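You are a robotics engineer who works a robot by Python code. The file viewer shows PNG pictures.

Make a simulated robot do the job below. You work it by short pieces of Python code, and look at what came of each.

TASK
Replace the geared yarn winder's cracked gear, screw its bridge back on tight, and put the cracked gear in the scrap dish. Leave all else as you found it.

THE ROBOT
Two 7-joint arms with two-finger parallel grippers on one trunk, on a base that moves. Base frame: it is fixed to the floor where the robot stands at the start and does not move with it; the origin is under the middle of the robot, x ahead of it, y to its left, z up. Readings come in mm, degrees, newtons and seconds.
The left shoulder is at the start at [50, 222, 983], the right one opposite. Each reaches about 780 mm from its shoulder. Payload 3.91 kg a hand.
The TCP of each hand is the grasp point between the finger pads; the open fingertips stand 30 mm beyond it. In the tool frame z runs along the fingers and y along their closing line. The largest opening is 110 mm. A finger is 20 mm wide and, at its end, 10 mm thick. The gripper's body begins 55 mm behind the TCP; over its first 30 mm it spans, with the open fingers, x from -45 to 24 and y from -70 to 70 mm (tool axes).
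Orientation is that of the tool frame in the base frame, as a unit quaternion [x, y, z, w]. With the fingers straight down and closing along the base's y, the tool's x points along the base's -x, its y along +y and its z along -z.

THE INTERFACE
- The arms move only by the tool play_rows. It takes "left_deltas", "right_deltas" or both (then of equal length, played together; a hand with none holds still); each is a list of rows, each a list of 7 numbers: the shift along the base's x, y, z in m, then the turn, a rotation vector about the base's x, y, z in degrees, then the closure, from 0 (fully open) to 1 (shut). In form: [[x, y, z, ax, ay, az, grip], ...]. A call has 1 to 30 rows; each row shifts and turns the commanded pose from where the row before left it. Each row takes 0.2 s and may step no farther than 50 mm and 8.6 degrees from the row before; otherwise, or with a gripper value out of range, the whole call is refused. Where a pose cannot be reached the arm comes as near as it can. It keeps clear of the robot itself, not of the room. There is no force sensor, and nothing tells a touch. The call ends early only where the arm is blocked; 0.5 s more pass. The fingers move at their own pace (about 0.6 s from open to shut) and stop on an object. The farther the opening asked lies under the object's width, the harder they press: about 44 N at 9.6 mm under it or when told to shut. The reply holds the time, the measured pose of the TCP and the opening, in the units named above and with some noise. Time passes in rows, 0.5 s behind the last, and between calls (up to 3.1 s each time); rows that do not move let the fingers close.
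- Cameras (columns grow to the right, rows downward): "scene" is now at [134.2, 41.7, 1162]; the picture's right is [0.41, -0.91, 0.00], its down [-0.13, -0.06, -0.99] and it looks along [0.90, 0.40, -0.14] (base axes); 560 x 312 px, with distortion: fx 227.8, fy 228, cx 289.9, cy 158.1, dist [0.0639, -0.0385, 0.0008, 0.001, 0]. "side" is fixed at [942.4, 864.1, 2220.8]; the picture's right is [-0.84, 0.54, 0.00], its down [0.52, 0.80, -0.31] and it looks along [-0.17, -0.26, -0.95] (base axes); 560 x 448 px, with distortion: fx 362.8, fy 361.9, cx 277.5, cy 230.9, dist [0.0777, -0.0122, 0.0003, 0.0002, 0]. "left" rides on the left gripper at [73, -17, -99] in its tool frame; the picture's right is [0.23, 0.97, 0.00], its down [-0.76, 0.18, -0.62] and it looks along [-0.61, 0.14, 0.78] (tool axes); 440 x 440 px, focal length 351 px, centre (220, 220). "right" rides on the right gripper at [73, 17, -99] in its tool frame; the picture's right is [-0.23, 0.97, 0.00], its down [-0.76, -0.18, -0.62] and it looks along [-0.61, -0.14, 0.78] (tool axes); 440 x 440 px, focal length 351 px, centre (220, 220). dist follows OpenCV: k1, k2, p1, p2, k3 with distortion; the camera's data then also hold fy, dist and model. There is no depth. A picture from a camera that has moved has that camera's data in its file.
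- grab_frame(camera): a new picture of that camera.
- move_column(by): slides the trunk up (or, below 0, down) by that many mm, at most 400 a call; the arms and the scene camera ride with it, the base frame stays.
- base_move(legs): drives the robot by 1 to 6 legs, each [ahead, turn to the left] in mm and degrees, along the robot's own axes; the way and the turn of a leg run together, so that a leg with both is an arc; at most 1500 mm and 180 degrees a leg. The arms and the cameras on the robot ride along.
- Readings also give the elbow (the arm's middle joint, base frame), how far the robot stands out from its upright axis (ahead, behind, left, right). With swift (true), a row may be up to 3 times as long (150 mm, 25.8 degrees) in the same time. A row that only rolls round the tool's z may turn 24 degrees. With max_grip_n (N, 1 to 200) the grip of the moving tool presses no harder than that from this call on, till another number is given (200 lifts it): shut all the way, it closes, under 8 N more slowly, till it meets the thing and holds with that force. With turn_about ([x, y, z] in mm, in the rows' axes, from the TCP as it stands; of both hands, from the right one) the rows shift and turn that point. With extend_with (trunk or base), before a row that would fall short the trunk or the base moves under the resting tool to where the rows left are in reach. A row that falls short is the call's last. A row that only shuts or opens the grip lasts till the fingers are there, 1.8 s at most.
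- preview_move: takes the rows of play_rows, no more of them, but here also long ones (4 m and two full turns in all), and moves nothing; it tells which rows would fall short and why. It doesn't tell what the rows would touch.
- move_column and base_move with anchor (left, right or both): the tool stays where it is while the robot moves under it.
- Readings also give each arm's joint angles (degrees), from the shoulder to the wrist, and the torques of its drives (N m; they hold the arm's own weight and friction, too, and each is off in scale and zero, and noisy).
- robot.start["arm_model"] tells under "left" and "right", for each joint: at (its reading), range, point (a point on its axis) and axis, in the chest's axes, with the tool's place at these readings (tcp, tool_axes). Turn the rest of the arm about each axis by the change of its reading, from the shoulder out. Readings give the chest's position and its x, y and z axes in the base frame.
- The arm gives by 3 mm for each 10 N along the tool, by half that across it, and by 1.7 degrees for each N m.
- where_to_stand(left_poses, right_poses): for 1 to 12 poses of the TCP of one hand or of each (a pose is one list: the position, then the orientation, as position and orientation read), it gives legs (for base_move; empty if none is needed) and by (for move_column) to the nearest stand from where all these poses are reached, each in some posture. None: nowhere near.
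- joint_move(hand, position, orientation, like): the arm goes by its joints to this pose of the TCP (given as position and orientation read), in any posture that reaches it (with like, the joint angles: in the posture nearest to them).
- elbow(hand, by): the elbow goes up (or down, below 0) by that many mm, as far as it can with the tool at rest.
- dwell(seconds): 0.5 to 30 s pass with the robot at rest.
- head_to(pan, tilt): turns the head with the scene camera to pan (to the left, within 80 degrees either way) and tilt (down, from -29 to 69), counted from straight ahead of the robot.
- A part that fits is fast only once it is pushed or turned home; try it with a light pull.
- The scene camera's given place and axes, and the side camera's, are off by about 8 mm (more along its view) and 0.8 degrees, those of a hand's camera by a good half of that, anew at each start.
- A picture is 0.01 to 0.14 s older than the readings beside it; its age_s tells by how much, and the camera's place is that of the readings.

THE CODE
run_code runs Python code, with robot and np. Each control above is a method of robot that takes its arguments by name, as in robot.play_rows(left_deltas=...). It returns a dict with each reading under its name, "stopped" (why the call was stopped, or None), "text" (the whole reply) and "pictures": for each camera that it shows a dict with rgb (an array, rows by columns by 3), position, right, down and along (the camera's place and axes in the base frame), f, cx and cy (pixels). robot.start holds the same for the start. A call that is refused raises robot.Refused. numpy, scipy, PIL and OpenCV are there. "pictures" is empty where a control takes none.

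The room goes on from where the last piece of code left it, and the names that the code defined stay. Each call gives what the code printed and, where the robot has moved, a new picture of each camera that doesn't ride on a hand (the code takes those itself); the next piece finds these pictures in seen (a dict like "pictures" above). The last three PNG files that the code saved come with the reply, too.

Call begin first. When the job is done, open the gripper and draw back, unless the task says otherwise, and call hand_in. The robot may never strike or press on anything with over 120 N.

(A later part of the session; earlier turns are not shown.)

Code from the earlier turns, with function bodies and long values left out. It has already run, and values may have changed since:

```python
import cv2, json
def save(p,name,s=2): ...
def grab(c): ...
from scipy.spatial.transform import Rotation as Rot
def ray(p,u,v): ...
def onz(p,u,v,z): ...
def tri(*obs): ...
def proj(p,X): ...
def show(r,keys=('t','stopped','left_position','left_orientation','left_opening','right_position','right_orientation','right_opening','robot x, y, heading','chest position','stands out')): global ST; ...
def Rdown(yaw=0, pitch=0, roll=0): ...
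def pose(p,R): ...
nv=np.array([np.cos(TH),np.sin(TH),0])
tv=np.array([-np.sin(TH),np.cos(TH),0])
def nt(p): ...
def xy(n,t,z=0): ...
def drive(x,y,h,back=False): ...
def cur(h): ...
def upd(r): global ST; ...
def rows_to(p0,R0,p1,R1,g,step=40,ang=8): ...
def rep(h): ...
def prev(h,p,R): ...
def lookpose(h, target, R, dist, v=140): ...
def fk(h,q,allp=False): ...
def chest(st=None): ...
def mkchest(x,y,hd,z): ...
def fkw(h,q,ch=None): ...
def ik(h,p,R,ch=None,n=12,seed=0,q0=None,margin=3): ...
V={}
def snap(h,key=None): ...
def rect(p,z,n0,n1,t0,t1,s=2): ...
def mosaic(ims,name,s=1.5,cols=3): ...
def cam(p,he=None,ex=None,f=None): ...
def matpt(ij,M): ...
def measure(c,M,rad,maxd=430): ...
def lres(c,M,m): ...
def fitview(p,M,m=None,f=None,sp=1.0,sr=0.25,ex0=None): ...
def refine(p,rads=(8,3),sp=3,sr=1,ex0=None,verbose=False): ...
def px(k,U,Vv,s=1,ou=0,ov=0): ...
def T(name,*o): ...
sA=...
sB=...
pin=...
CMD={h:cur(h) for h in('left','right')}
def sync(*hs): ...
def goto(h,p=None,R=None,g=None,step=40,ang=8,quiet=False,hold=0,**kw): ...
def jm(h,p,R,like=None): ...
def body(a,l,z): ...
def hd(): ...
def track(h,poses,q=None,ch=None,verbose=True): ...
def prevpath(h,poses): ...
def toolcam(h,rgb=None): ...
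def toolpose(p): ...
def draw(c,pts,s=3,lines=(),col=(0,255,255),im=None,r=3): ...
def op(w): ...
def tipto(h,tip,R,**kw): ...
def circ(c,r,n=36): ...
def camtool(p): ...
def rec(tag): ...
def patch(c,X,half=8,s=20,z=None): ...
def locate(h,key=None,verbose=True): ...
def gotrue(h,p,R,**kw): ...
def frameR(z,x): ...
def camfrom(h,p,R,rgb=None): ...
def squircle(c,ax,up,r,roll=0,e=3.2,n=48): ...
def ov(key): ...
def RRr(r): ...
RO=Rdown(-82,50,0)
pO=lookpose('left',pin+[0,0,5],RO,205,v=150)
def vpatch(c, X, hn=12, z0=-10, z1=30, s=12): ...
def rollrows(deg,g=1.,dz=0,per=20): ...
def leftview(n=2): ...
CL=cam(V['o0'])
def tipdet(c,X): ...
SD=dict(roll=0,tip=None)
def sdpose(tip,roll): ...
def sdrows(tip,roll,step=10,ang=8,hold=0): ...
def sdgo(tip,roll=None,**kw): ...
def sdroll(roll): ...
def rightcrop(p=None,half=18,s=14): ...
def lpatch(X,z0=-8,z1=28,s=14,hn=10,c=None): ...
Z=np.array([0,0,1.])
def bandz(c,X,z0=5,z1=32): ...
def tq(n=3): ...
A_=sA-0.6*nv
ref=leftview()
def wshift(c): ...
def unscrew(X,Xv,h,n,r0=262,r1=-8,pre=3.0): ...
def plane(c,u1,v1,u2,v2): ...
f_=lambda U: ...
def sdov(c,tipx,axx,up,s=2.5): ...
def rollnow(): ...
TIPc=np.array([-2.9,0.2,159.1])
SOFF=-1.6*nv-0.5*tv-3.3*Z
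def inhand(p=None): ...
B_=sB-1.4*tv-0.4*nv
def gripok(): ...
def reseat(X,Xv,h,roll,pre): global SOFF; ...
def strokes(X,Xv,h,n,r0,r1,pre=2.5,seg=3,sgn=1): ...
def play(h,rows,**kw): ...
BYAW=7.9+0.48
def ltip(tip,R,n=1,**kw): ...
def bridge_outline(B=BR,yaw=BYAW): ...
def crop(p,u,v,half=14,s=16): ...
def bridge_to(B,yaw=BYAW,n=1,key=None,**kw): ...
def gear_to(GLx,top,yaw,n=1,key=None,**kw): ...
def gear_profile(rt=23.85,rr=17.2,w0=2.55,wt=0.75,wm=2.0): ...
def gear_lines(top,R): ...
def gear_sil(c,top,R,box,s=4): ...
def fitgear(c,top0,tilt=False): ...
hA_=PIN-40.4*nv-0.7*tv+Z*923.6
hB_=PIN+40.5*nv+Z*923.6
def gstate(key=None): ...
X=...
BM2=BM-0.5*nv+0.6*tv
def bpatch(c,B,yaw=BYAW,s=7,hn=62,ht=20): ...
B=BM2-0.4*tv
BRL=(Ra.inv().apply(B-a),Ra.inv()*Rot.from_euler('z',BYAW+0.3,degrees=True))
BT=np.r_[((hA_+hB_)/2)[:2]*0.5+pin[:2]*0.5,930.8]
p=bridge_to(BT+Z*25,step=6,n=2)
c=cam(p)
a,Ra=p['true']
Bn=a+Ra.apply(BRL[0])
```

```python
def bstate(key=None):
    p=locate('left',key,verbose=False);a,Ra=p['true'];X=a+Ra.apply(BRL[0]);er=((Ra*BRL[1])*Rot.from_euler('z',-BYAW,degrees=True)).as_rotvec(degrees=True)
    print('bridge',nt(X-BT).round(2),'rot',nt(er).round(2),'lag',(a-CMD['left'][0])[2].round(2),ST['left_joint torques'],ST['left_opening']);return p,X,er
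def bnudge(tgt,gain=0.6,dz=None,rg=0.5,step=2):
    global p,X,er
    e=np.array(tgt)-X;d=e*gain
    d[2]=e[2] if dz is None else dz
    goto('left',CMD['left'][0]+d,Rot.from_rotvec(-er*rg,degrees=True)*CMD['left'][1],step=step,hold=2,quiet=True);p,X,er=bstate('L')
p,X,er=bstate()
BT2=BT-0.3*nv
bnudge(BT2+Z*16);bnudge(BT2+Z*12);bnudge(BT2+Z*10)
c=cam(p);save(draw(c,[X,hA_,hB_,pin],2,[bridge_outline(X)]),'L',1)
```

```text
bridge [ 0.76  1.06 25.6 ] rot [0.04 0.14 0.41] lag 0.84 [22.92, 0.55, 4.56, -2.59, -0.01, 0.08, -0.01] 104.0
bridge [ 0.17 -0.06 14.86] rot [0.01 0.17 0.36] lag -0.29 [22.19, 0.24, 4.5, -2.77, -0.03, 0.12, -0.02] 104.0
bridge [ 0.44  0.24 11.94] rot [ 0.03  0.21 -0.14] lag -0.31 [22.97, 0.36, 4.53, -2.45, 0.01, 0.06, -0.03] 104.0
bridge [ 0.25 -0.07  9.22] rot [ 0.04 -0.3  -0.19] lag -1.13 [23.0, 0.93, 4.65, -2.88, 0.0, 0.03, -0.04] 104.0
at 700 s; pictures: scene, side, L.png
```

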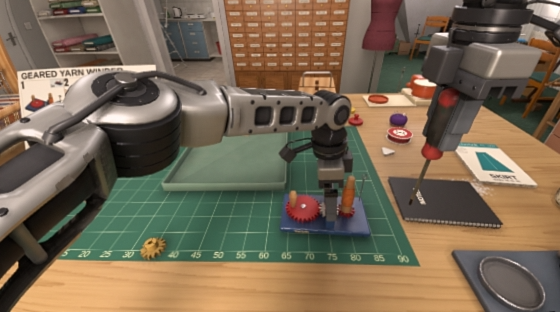

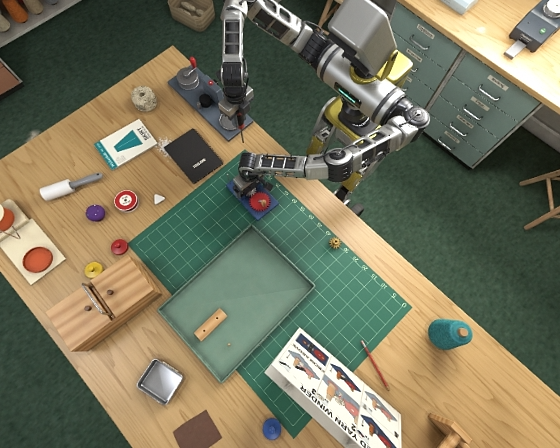

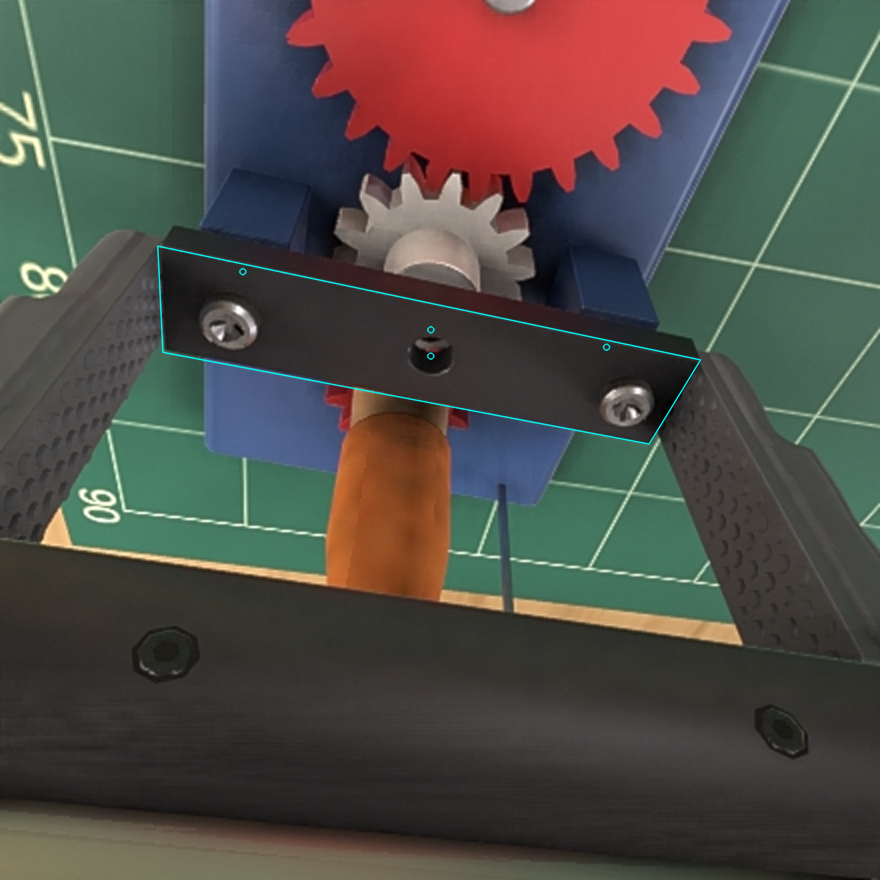

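```python
ims=[]
for dz in(-2,-2,-1.5):
    bnudge(BT2,gain=0.5,dz=dz,rg=0.2,step=1);ims.append(bpatch(cam(p),X))
save(np.vstack(ims),'M',1)
```

```text
bridge [-0.25 -0.01  8.22] rot [ 0.07 -0.29 -0.13] lag -0.13 [22.19, 0.18, 4.61, -2.57, 0.01, 0.06, -0.02] 104.0
bridge [-0.19  0.27  7.14] rot [ 0.02 -0.28 -0.14] lag 0.79 [21.53, 0.3, 4.21, -2.68, -0.11, -0.05, -0.04] 104.0
bridge [-0.48 -0.31  3.92] rot [-0.16  0.17 -0.15] lag -0.94 [22.67, 1.18, 4.05, -2.51, -0.14, -0.37, -0.04] 104.0
at 703 s; pictures: scene, side, M.png
```

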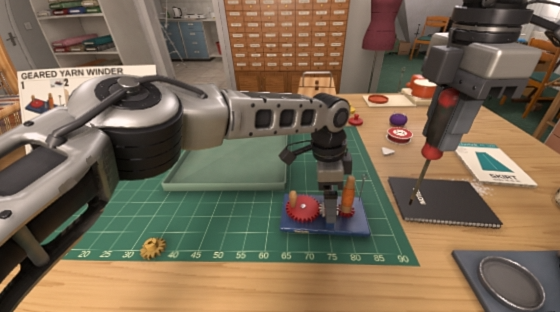

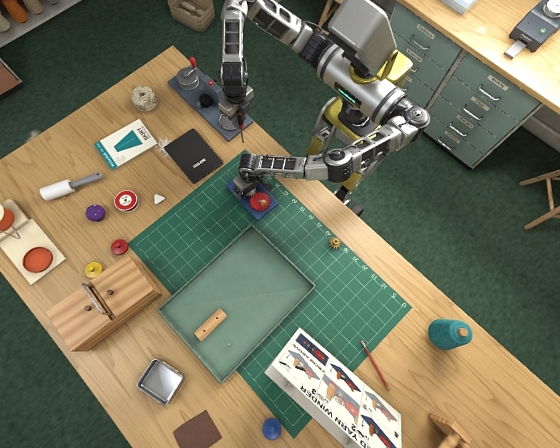

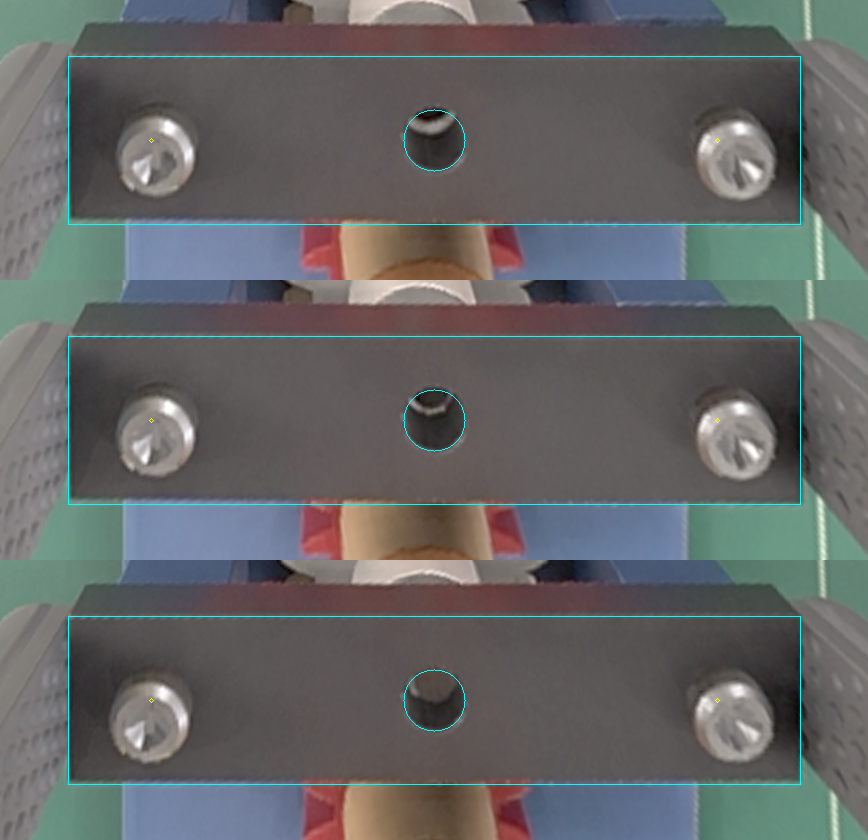

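```python
ims=[]
for dz in(-2,-2,-1.5):
    bnudge(BT,gain=0.4,dz=dz,rg=0.2,step=1);ims.append(bpatch(cam(p),X))
save(np.vstack(ims),'M',1)
```

```text
bridge [-0.48 -0.31  3.82] rot [-0.2   0.18 -0.16] lag 0.95 [21.77, 1.4, 3.59, -2.63, -0.27, -0.37, -0.03] 104.0
bridge [-0.11 -0.3   1.08] rot [-0.22  0.26 -0.14] lag 0.21 [21.88, 1.22, 3.36, -2.88, -0.38, -0.37, -0.02] 104.0
bridge [ 0.08 -0.29  0.71] rot [-0.28  0.17 -0.2 ] lag 1.34 [21.28, 2.2, 2.65, -3.05, -0.6, -0.42, 0.0] 104.0
at 706 s; pictures: scene, side, M.png
```

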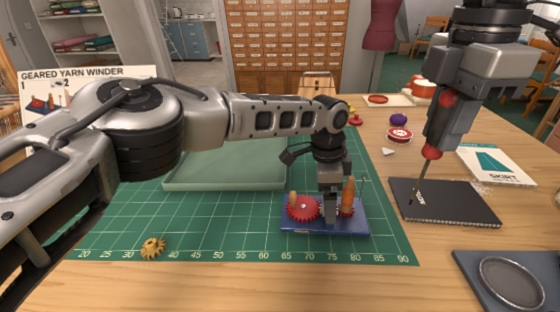

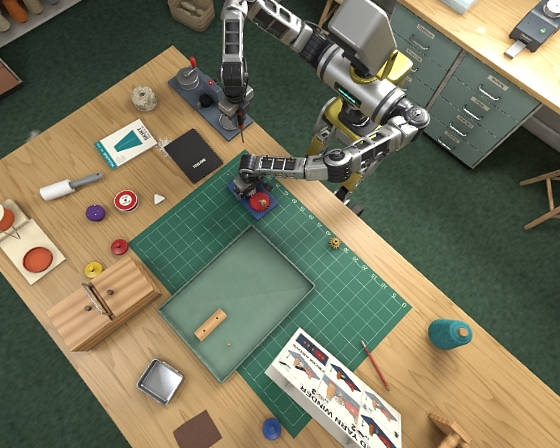

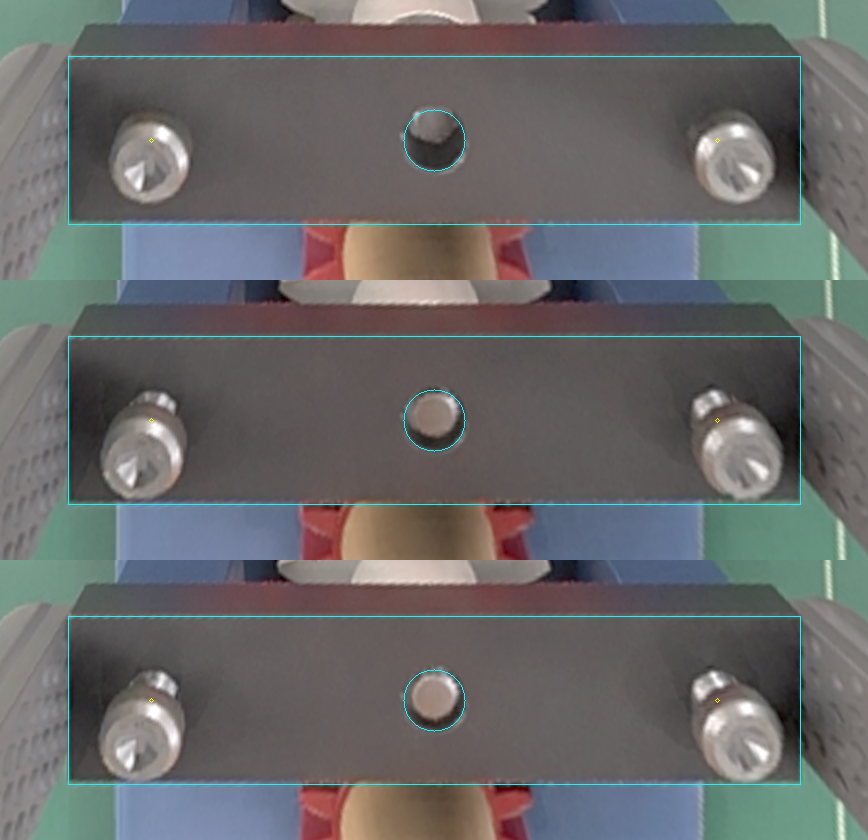

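```python
goto('left',CMD['left'][0]-Z*1.0-0.3*nv,step=1,hold=2,quiet=True);p,X,er=bstate('L')
goto('left',CMD['left'][0]+Z*1.0,step=1,hold=1,quiet=True);p,X,er=bstate('L')
goto('left',g=0,hold=4,quiet=True);p=locate('left');im0=bpatch(cam(p),BT)
goto('left',CMD['left'][0]+Z*14,step=3,hold=1,quiet=True)
goto('left',CMD['left'][0]+Z*26+tv*5,step=8,hold=2,quiet=True)
p=locate('left','Bs');c=cam(p)
save(np.vstack([im0,bpatch(c,BT),bpatch(c,BT+Z*8)]),'M',1);save(p['rgb'],'L',2)
```

```text
bridge [ 0.05 -0.28  0.58] rot [-0.3   0.01 -0.2 ] lag 2.22 [20.41, 1.79, 2.57, -2.59, -0.43, -0.64, -0.02] 104.0
bridge [ 0.04 -0.28  0.57] rot [-0.29 -0.01 -0.19] lag 1.21 [20.47, 1.81, 2.6, -2.65, -0.42, -0.66, 0.0] 104.0
left true nt [730.4  211.28 954.98] off [-1.2  -0.86  0.13] [ 0.27 -0.03 -0.08] (80, 0.09)
left true nt [730.47 214.84 996.29] off [-0.92 -2.31  1.45] [ 0.31 -0.14 -0.02] (108, 0.14)
at 712 s; pictures: scene, side, M.png, L.png
```

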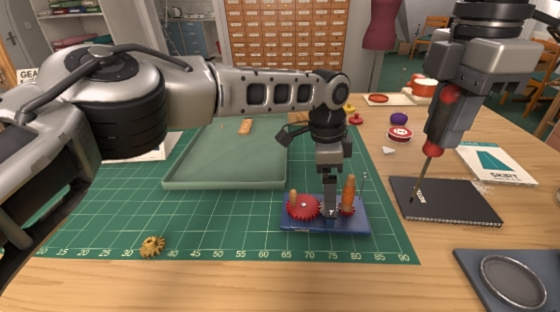

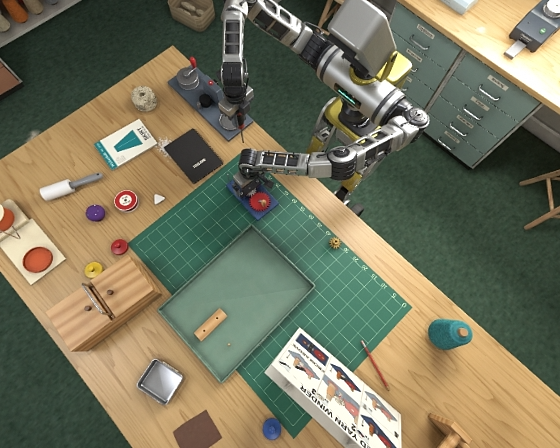

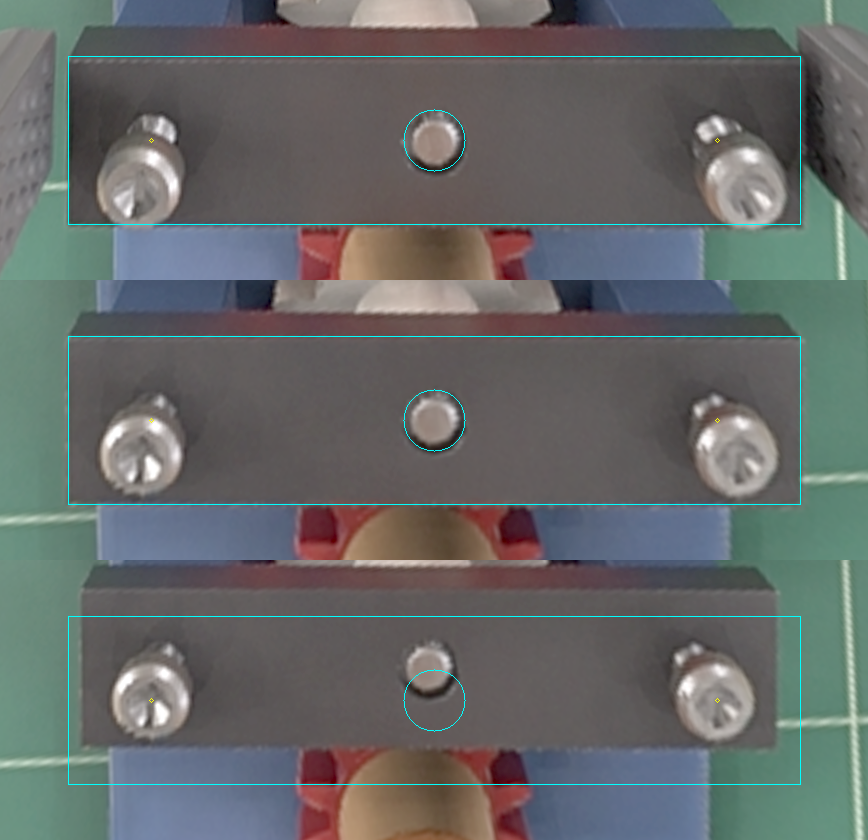

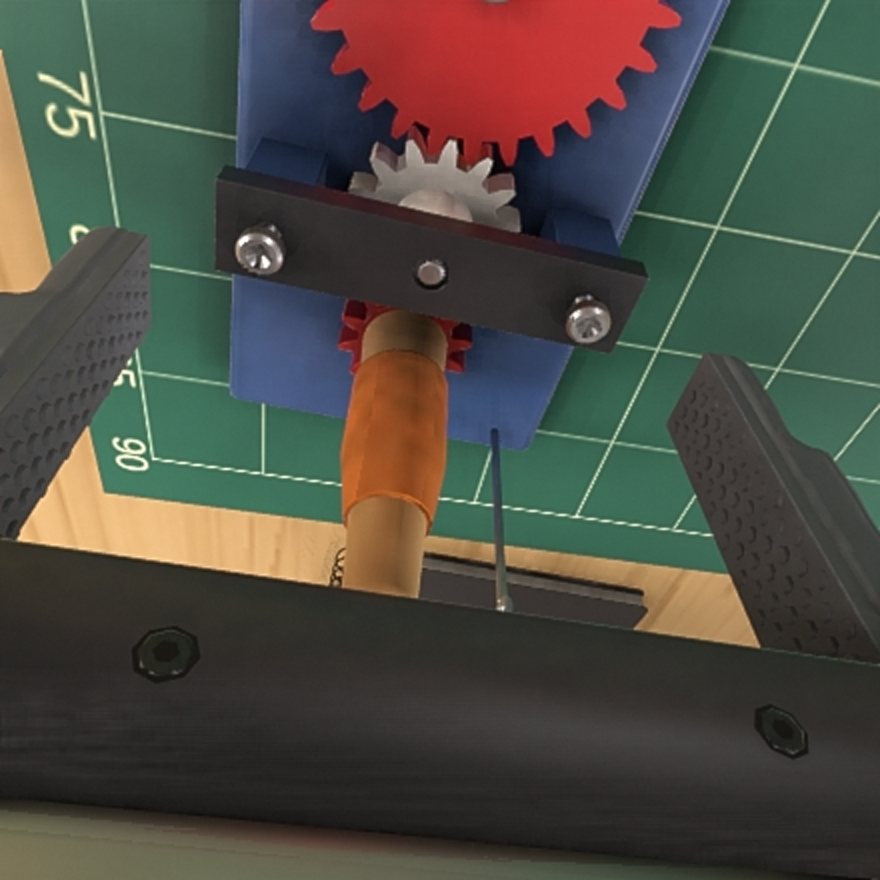

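```python
print(nt(pO),SD,SOFF,TIPc,nt(A_),nt(B_))
goto('left',CMD['left'][0]+Z*50+tv*60,step=20,quiet=True)
goto('left',pO+tv*80+Z*100,Rdown(-82,30,0),step=25,quiet=True)
goto('left',pO+tv*30+Z*30,RO,step=20,quiet=True)
goto('left',pO,RO,step=10,hold=3)
CL_old=CL;ref_old=ref
p=locate('left');CL=cam(p);ref=leftview()
save(ref['rgb'],'L',2)
save(np.hstack([lpatch(sA,z1=36,s=10,c=ref_old),lpatch(sA,z1=36,s=10,c=ref),lpatch(sB,z1=36,s=10,c=ref_old),lpatch(sB,z1=36,s=10,c=ref)]),'M',1)
```

```text
[725.39 283.61 975.34] {'roll': 262, 'tip': array([ 632.84,  168.58, 1010.  ])} [-1.52 -0.72 -7.44] [ -2.9   0.2 159.1] [688.59 207.49 934.8 ] [769.62 206.63 934.77]
left p [678.  382.9 975.1] nt [724.19 286.08 975.1 ] z [ 0.11 -0.76 -0.64] y [0.99 0.14 0.  ] open 109.9 q [82.9, 28.1, -95.7, 77.0, 130.7, -49.0, -65.1]
   err [-1.53  2.28 -0.24] [ 0.05 -0.25 -0.1 ]
left true nt [722.7  285.75 976.28] off [-2.96  1.75  0.93] [ 0.4  -0.75  0.26] (93, 0.08)
at 718 s; pictures: scene, side, L.png, M.png
```

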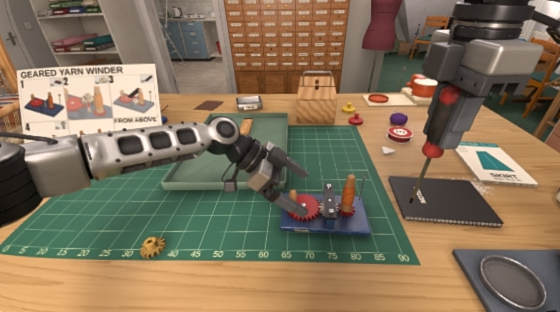

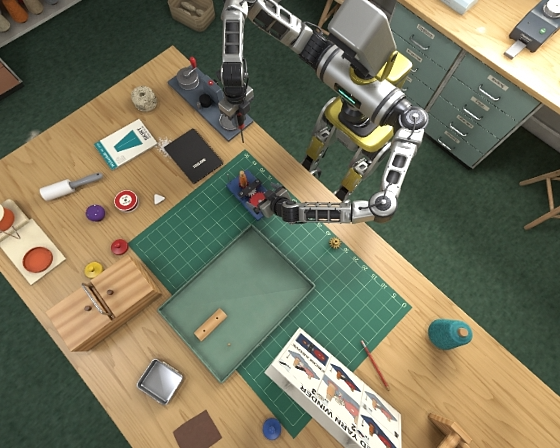

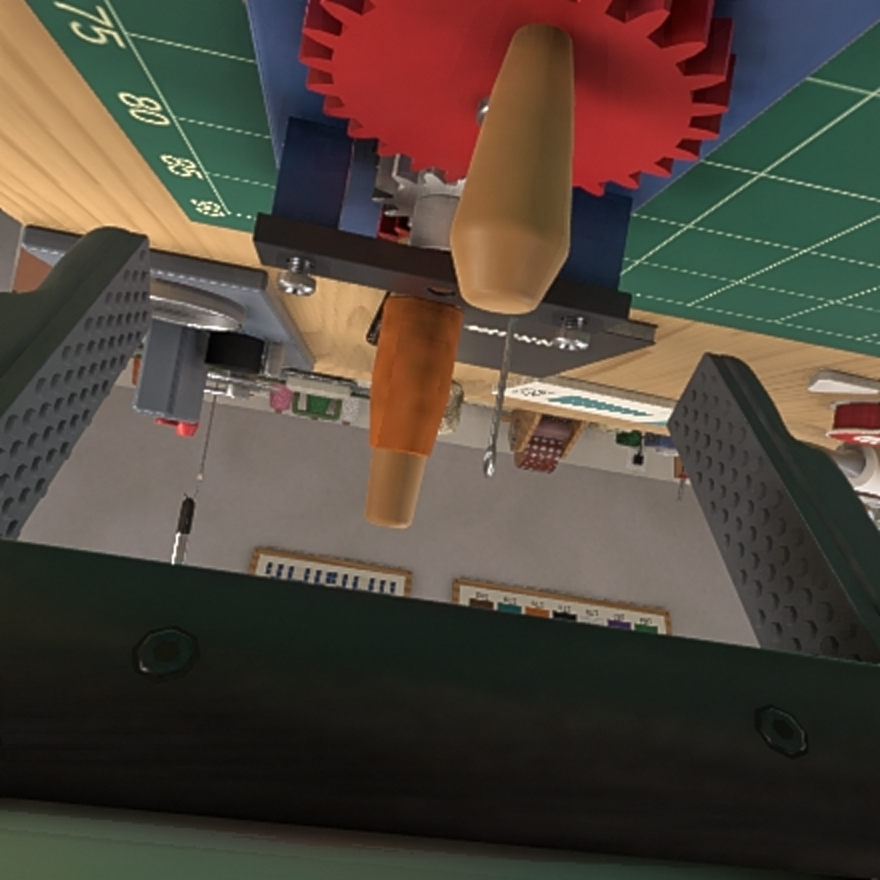

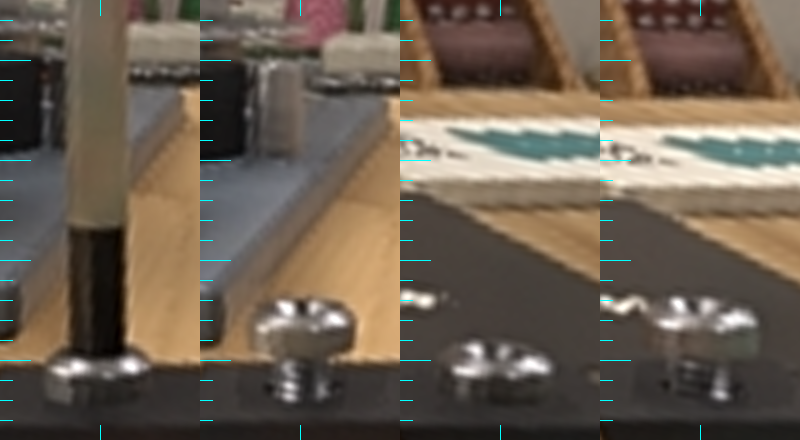

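```python
print(gripok())
sdroll(130)
sdgo(xy(670,207,1015),step=20)
sdgo(sA+Z*30,step=12)
sdroll(-4)
sdgo(sA+Z*(4.2+4),step=4,hold=3)
c=leftview();print(bandz(c,sA+Z*4.2),gripok())
pr=snap('right')
save(np.hstack([lpatch(sA,z1=28,s=14,c=c),rightcrop(pr)]),'M',1);save(pr['rgb'],'R',2)
```

```text
(True, [136.1, 219.6, 29.2])
(np.float64(4.08), np.float64(-0.8)) (True, [136.2, 219.8, 29.2])
at 726 s; pictures: scene, side, M.png, R.png
```

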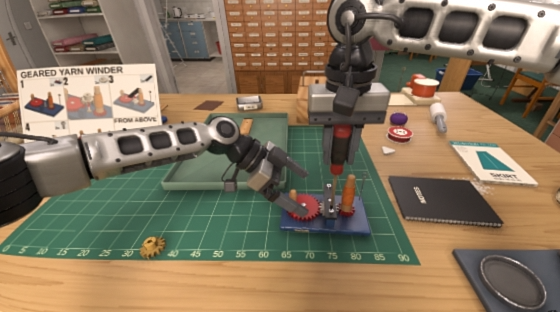

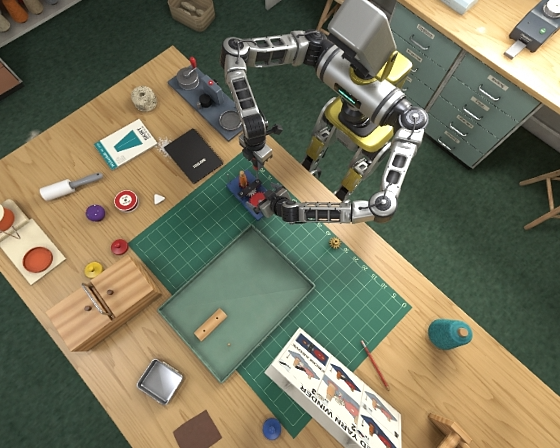

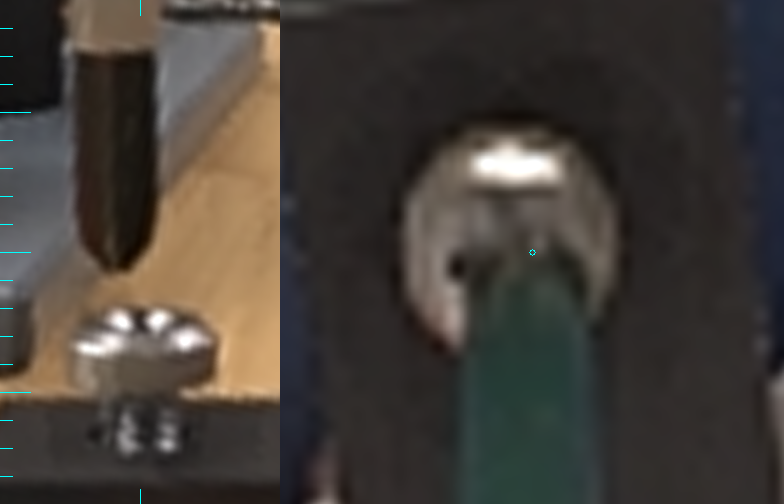

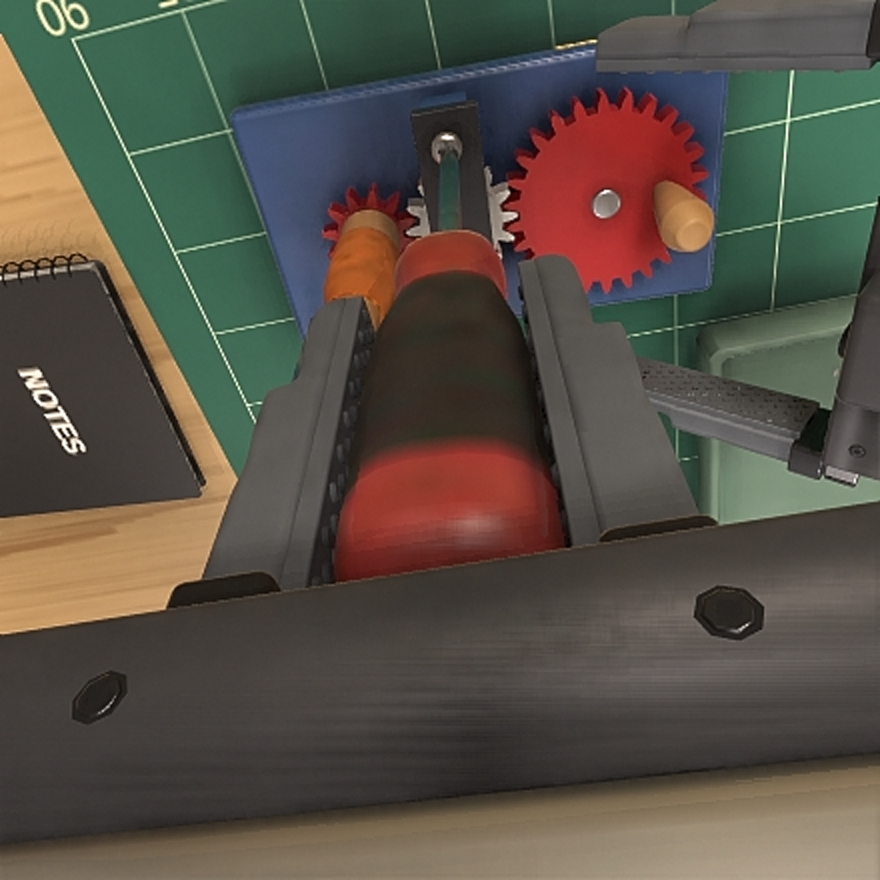

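```python
ims=[];ims2=[]
for ro in(-4,86,176,266):
    sdgo(sA+Z*8.2,ro,hold=3);c=leftview();print(ro,bandz(c,sA+Z*4.2))
    ims.append(lpatch(sA,z0=-2,z1=26,s=14,hn=8,c=c));ims2.append(rightcrop(half=8,s=14))
save(np.vstack([np.hstack(ims),np.hstack(ims2)]),'M',1)
```

```text
-4 (np.float64(4.25), np.float64(-0.8))
86 (np.float64(4.75), np.float64(-0.2))
176 (np.float64(3.67), np.float64(-0.4))
266 (np.float64(3.17), np.float64(-1.8))
at 737 s; pictures: scene, side, M.png
```

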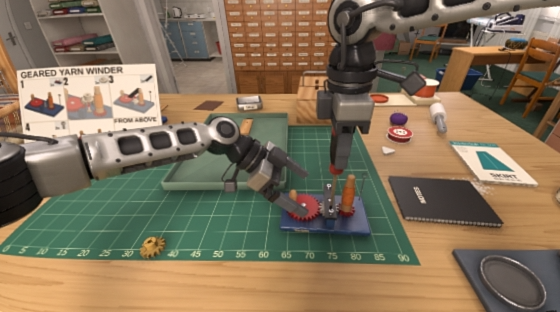

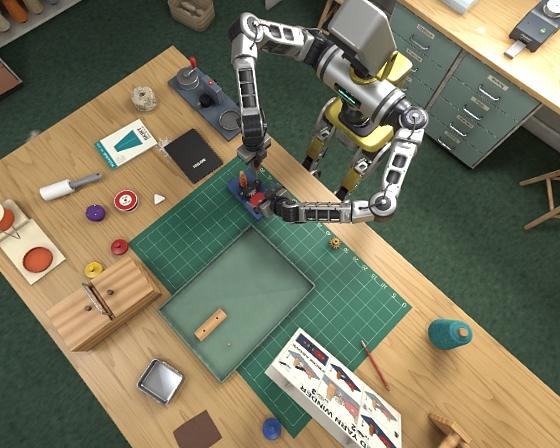

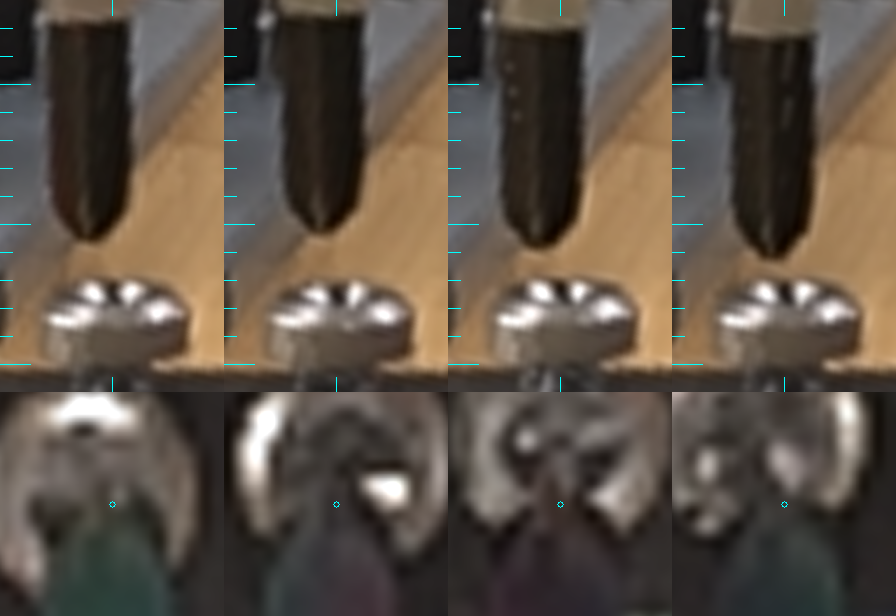

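```python
A_=sA+1.6*nv-0.6*tv;hA=4.2
cu,e=reseat(A_,sA,hA,-8,0.8)
c=leftview();print(e,bandz(c,sA+Z*hA),gripok(),ST['right_joint torques'])
ims=[lpatch(sA,z1=30,s=12,c=cu),lpatch(sA,z1=30,s=12,c=c)]
for ro in(12,32,52,82):
    sdgo(A_+Z*(hA-2.85-0.8),ro,hold=1);c=leftview();print(ro,bandz(c,sA+Z*hA),gripok(),ST['right_joint torques']);ims.append(lpatch(sA,z1=30,s=12,c=c))
save(np.hstack(ims),'M',1)
```

```text
0.25 (np.float64(-2.0), np.float64(1.2)) (True, [136.1, 219.8, 29.2]) [18.11, 1.44, 4.52, -0.92, -0.04, -0.19, 0.11]
12 (np.float64(-2.92), np.float64(-0.4)) (True, [136.2, 219.7, 29.2]) [18.63, 0.92, 4.53, -1.2, 0.04, 0.04, 0.09]
32 (np.float64(-2.75), np.float64(-0.3)) (True, [136.1, 219.9, 29.2]) [19.48, 1.83, 5.46, -1.43, 0.02, 0.0, 0.08]
52 (np.float64(-2.83), np.float64(0.2)) (True, [135.9, 219.7, 29.2]) [19.55, 1.94, 5.57, -1.6, 0.11, -0.13, 0.05]
82 (np.float64(-3.0), np.float64(1.1)) (True, [135.8, 220.0, 29.2]) [20.7, 2.01, 5.22, -1.87, -0.42, -0.39, 0.1]
at 747 s; pictures: scene, side, M.png
```

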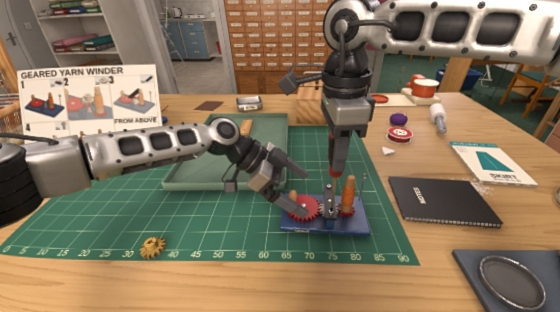

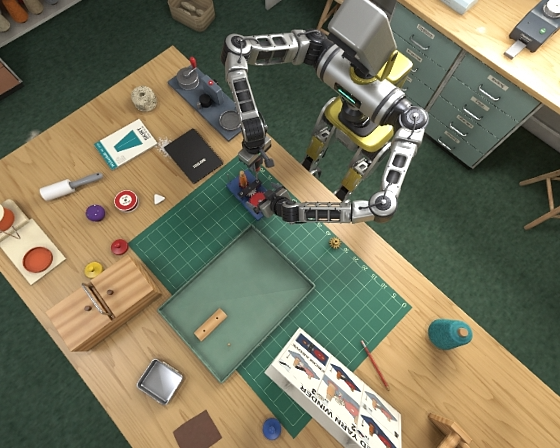

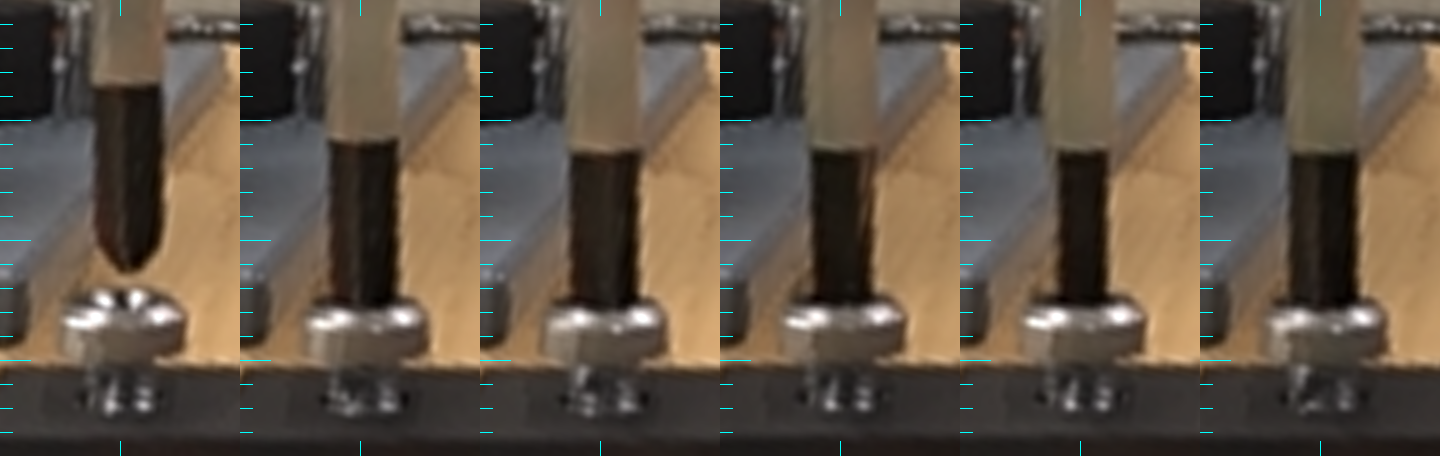

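```python
for ro,h_ in((172,3.9),(262,3.65)):
    sdgo(A_+Z*(h_-2.85-2.0),ro,hold=1);c=leftview();b=bandz(c,sA);print(ro,b[0]+2.85,gripok(),ST['right_joint torques'])
hA=b[0]+2.85
hA=strokes(A_,sA,hA,2,-8,262,pre=2.2,seg=3,sgn=-1)
```

```text
172 3.93 (True, [135.9, 219.9, 29.2]) [17.65, 0.7, 4.17, -1.83, -0.1, -0.62, 0.14]
262 3.27 (True, [135.9, 219.8, 29.2]) [17.11, 0.89, 3.04, -2.95, -0.17, -0.19, 0.11]
zerr -0.08 h [3.54, 3.12, 2.95, 2.62] [(0.75, -0.5), (1.0, -0.75)] [135.8, 219.8, 29.2] [0.09, 0.08, 0.06] 15.44
zerr 0.08 h [2.72, 1.97, 2.05, 2.14] [(0.75, 0.0), (0.75, -0.25)] [135.9, 219.7, 29.2] [0.11, 0.1, 0.07] 16.27
at 783 s; pictures: scene, side, M.png
```

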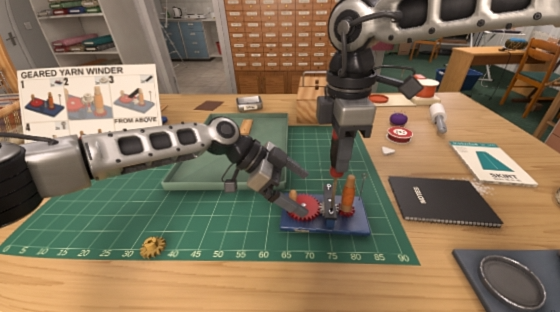

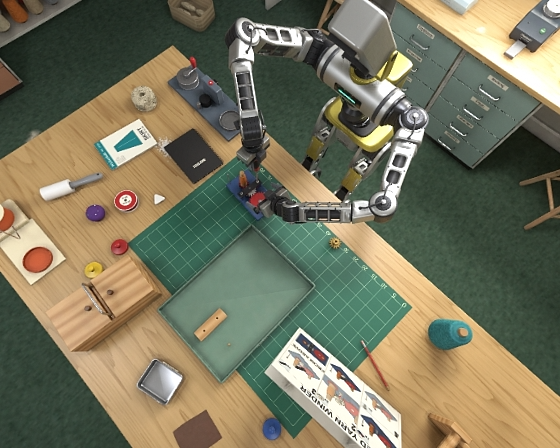

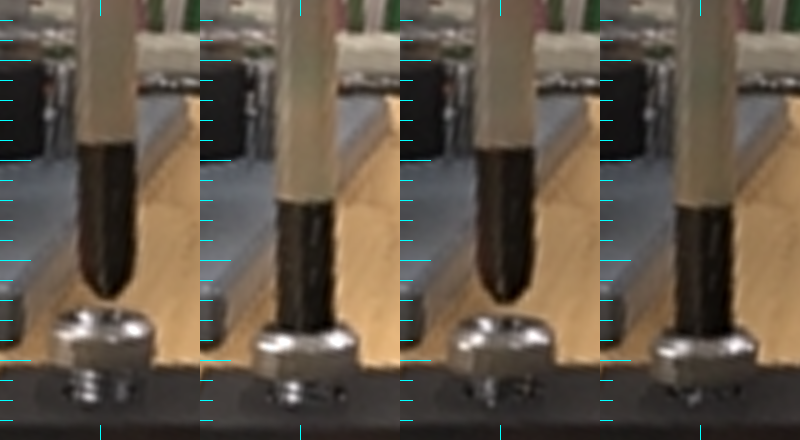

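```python
hA=strokes(A_-0.3*nv,sA,2.0,1,-8,262,pre=2.2,seg=3,sgn=-1)
hA=strokes(A_-0.3*nv,sA,hA,1,-8,262,pre=2.2,seg=3,sgn=-1) if hA>1.05 else hA
sdgo(A_+Z*12,step=3,hold=1);sdgo(A_+Z*30,step=8,hold=1)
c=leftview();save(np.hstack([lpatch(sA,z1=16,s=16,c=c),lpatch(sB,z1=16,s=16,c=c),lpatch(sB,z1=16,s=16,c=ref_old)]),'L',1)
```

```text
zerr 1.5 h [1.93, 1.68, 1.43, 1.1] [(0.75, -0.5), (1.0, -0.75)] [135.8, 219.8, 29.2] [0.13, 0.09, 0.11] 15.04
zerr -1.42 h [1.03, 0.78, 0.45, 0.45] [(0.75, -0.25), (1.0, -0.5)] [135.8, 219.9, 29.2] [0.12, 0.11, 0.1] 17.42
at 816 s; pictures: scene, side, M.png, L.png
```

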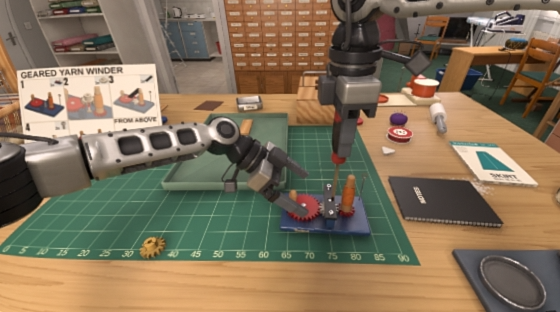

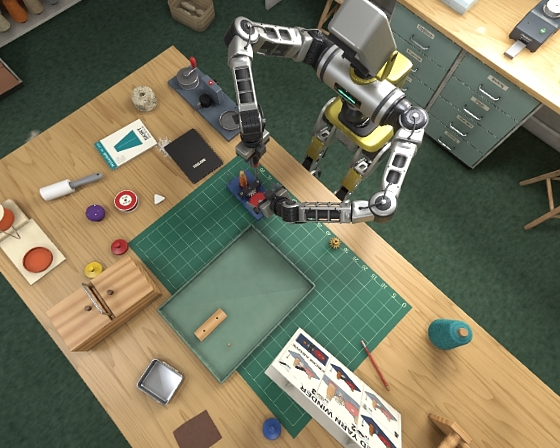

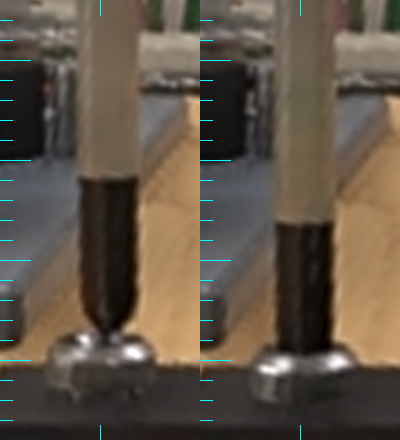

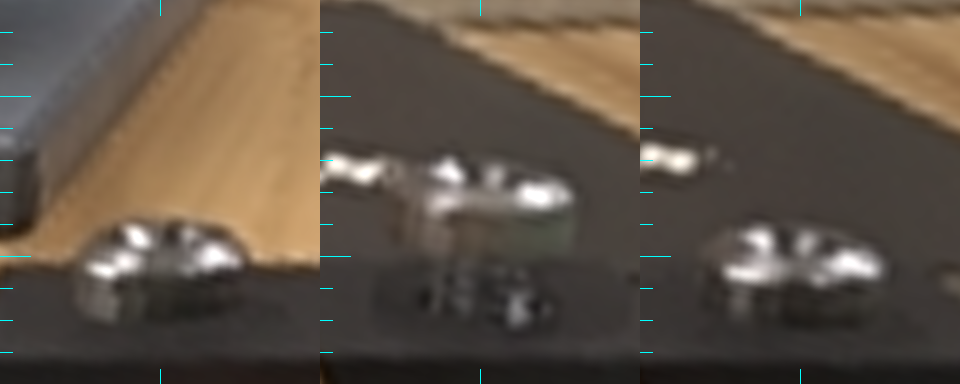

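```python
hB=4.1
B_=sB+1.0*nv-1.0*tv
sdgo(B_+Z*30,step=12)
sdroll(-8)
ims=[];ims2=[]
sdgo(B_+Z*(hB+4),step=4,hold=1)
for ro in(-8,82):
    sdgo(B_+Z*(hB+4),ro,hold=3);c=leftview();print(ro,bandz(c,sB+Z*hB))
    ims.append(lpatch(sB,z0=-2,z1=28,s=14,hn=10,c=c));ims2.append(rightcrop(half=10,s=14))
save(np.vstack([np.hstack(ims),np.hstack(ims2)]),'M',1)
```

```text
-8 (np.float64(3.75), np.float64(-0.1))
82 (np.float64(3.0), np.float64(-0.2))
at 827 s; pictures: scene, side, M.png
```

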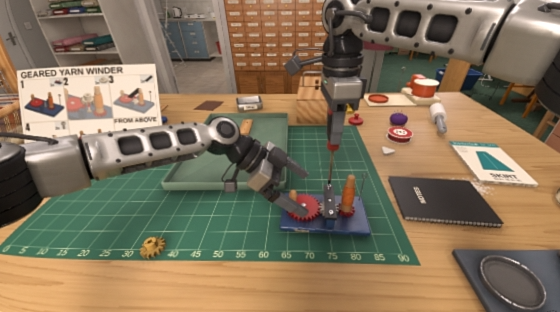

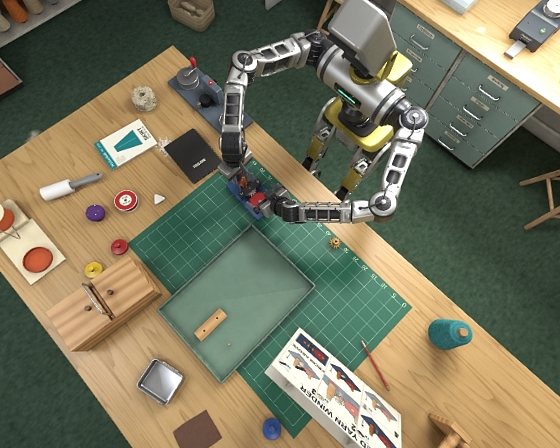

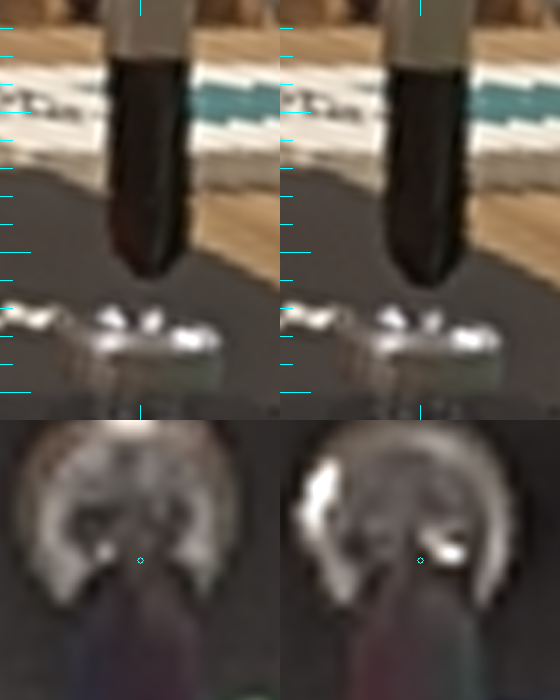

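```python
B_=B_-0.3*nv-0.3*tv
cu,e=reseat(B_,sB,hB,-8,0.8)
c=leftview();print(e,bandz(c,sB+Z*hB),gripok(),ST['right_joint torques'])
ims=[lpatch(sB,z1=30,s=12,c=cu),lpatch(sB,z1=30,s=12,c=c)]
for ro in(12,32,52,82):
    sdgo(B_+Z*(hB-2.85-0.8),ro,hold=1);c=leftview();print(ro,bandz(c,sB+Z*hB),gripok(),ST['right_joint torques']);ims.append(lpatch(sB,z1=30,s=12,c=c))
save(np.hstack(ims),'M',1)
```

```text
1.08 (np.float64(-2.92), np.float64(-0.6)) (True, [135.9, 219.8, 29.2]) [20.75, 1.1, 3.32, -1.48, -0.16, -0.02, 0.08]
12 (np.float64(-2.67), np.float64(-0.3)) (True, [135.8, 219.7, 29.2]) [21.29, 1.05, 3.67, -1.48, -0.05, -0.04, 0.11]
32 (np.float64(-2.92), np.float64(0.4)) (True, [135.9, 219.8, 29.2]) [20.09, 0.94, 2.99, -1.19, -0.12, -0.12, 0.11]
52 (np.float64(-2.92), np.float64(0.8)) (True, [135.9, 219.8, 29.2]) [20.07, 0.91, 3.76, -1.31, 0.16, 0.2, 0.11]
82 (np.float64(-2.83), np.float64(-0.6)) (True, [135.6, 219.9, 29.2]) [22.66, 2.01, 4.2, -1.27, 0.09, 0.02, 0.08]
at 836 s; pictures: scene, side, M.png
```

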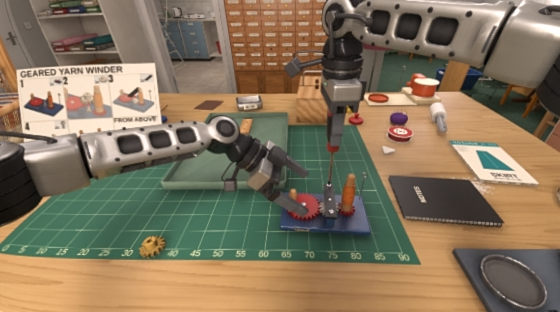

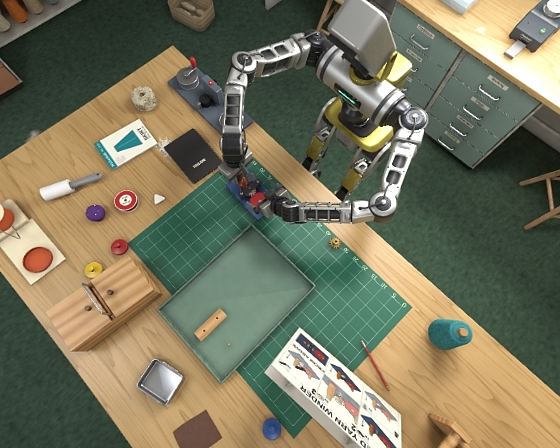

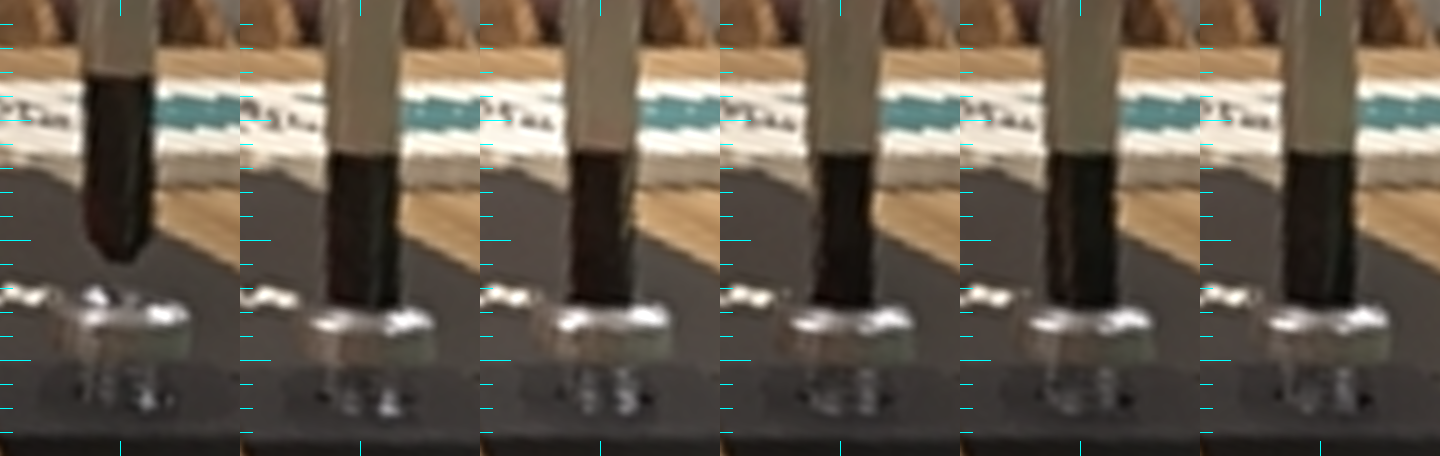

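```python
for ro,h_ in((172,3.8),(262,3.55)):
    sdgo(B_+Z*(h_-2.85-2.0),ro,hold=1);c=leftview();b=bandz(c,sB);print(ro,b[0]+2.85,gripok(),ST['right_joint torques'])
hB=b[0]+2.85
hB=strokes(B_,sB,hB,3,-8,262,pre=2.2,seg=3,sgn=-1)
```

```text
172 3.68 (True, [135.8, 219.9, 29.2]) [18.57, 0.84, 2.74, -1.77, -0.07, -0.07, 0.07]
262 3.52 (True, [135.5, 219.9, 29.2]) [20.01, 0.95, 2.77, -1.94, 0.1, -0.05, 0.11]
zerr -1.58 h [3.54, 3.2, 2.87, 2.7] [(0.75, -0.5), (1.0, -0.75)] [135.6, 220.0, 29.2] [0.11, 0.1, 0.1] 19.52
zerr 0.58 h [2.72, 2.55, 2.22, 1.8] [(0.75, -0.5), (1.0, -1.0)] [135.5, 219.8, 29.2] [0.1, 0.07, 0.12] 18.06
zerr 0.58 h [1.73, 1.48, 1.4, 1.07] [(0.75, -0.5), (1.0, -0.75)] [135.5, 220.0, 29.2] [0.11, 0.11, 0.11] 19.0
at 887 s; pictures: scene, side, M.png
```

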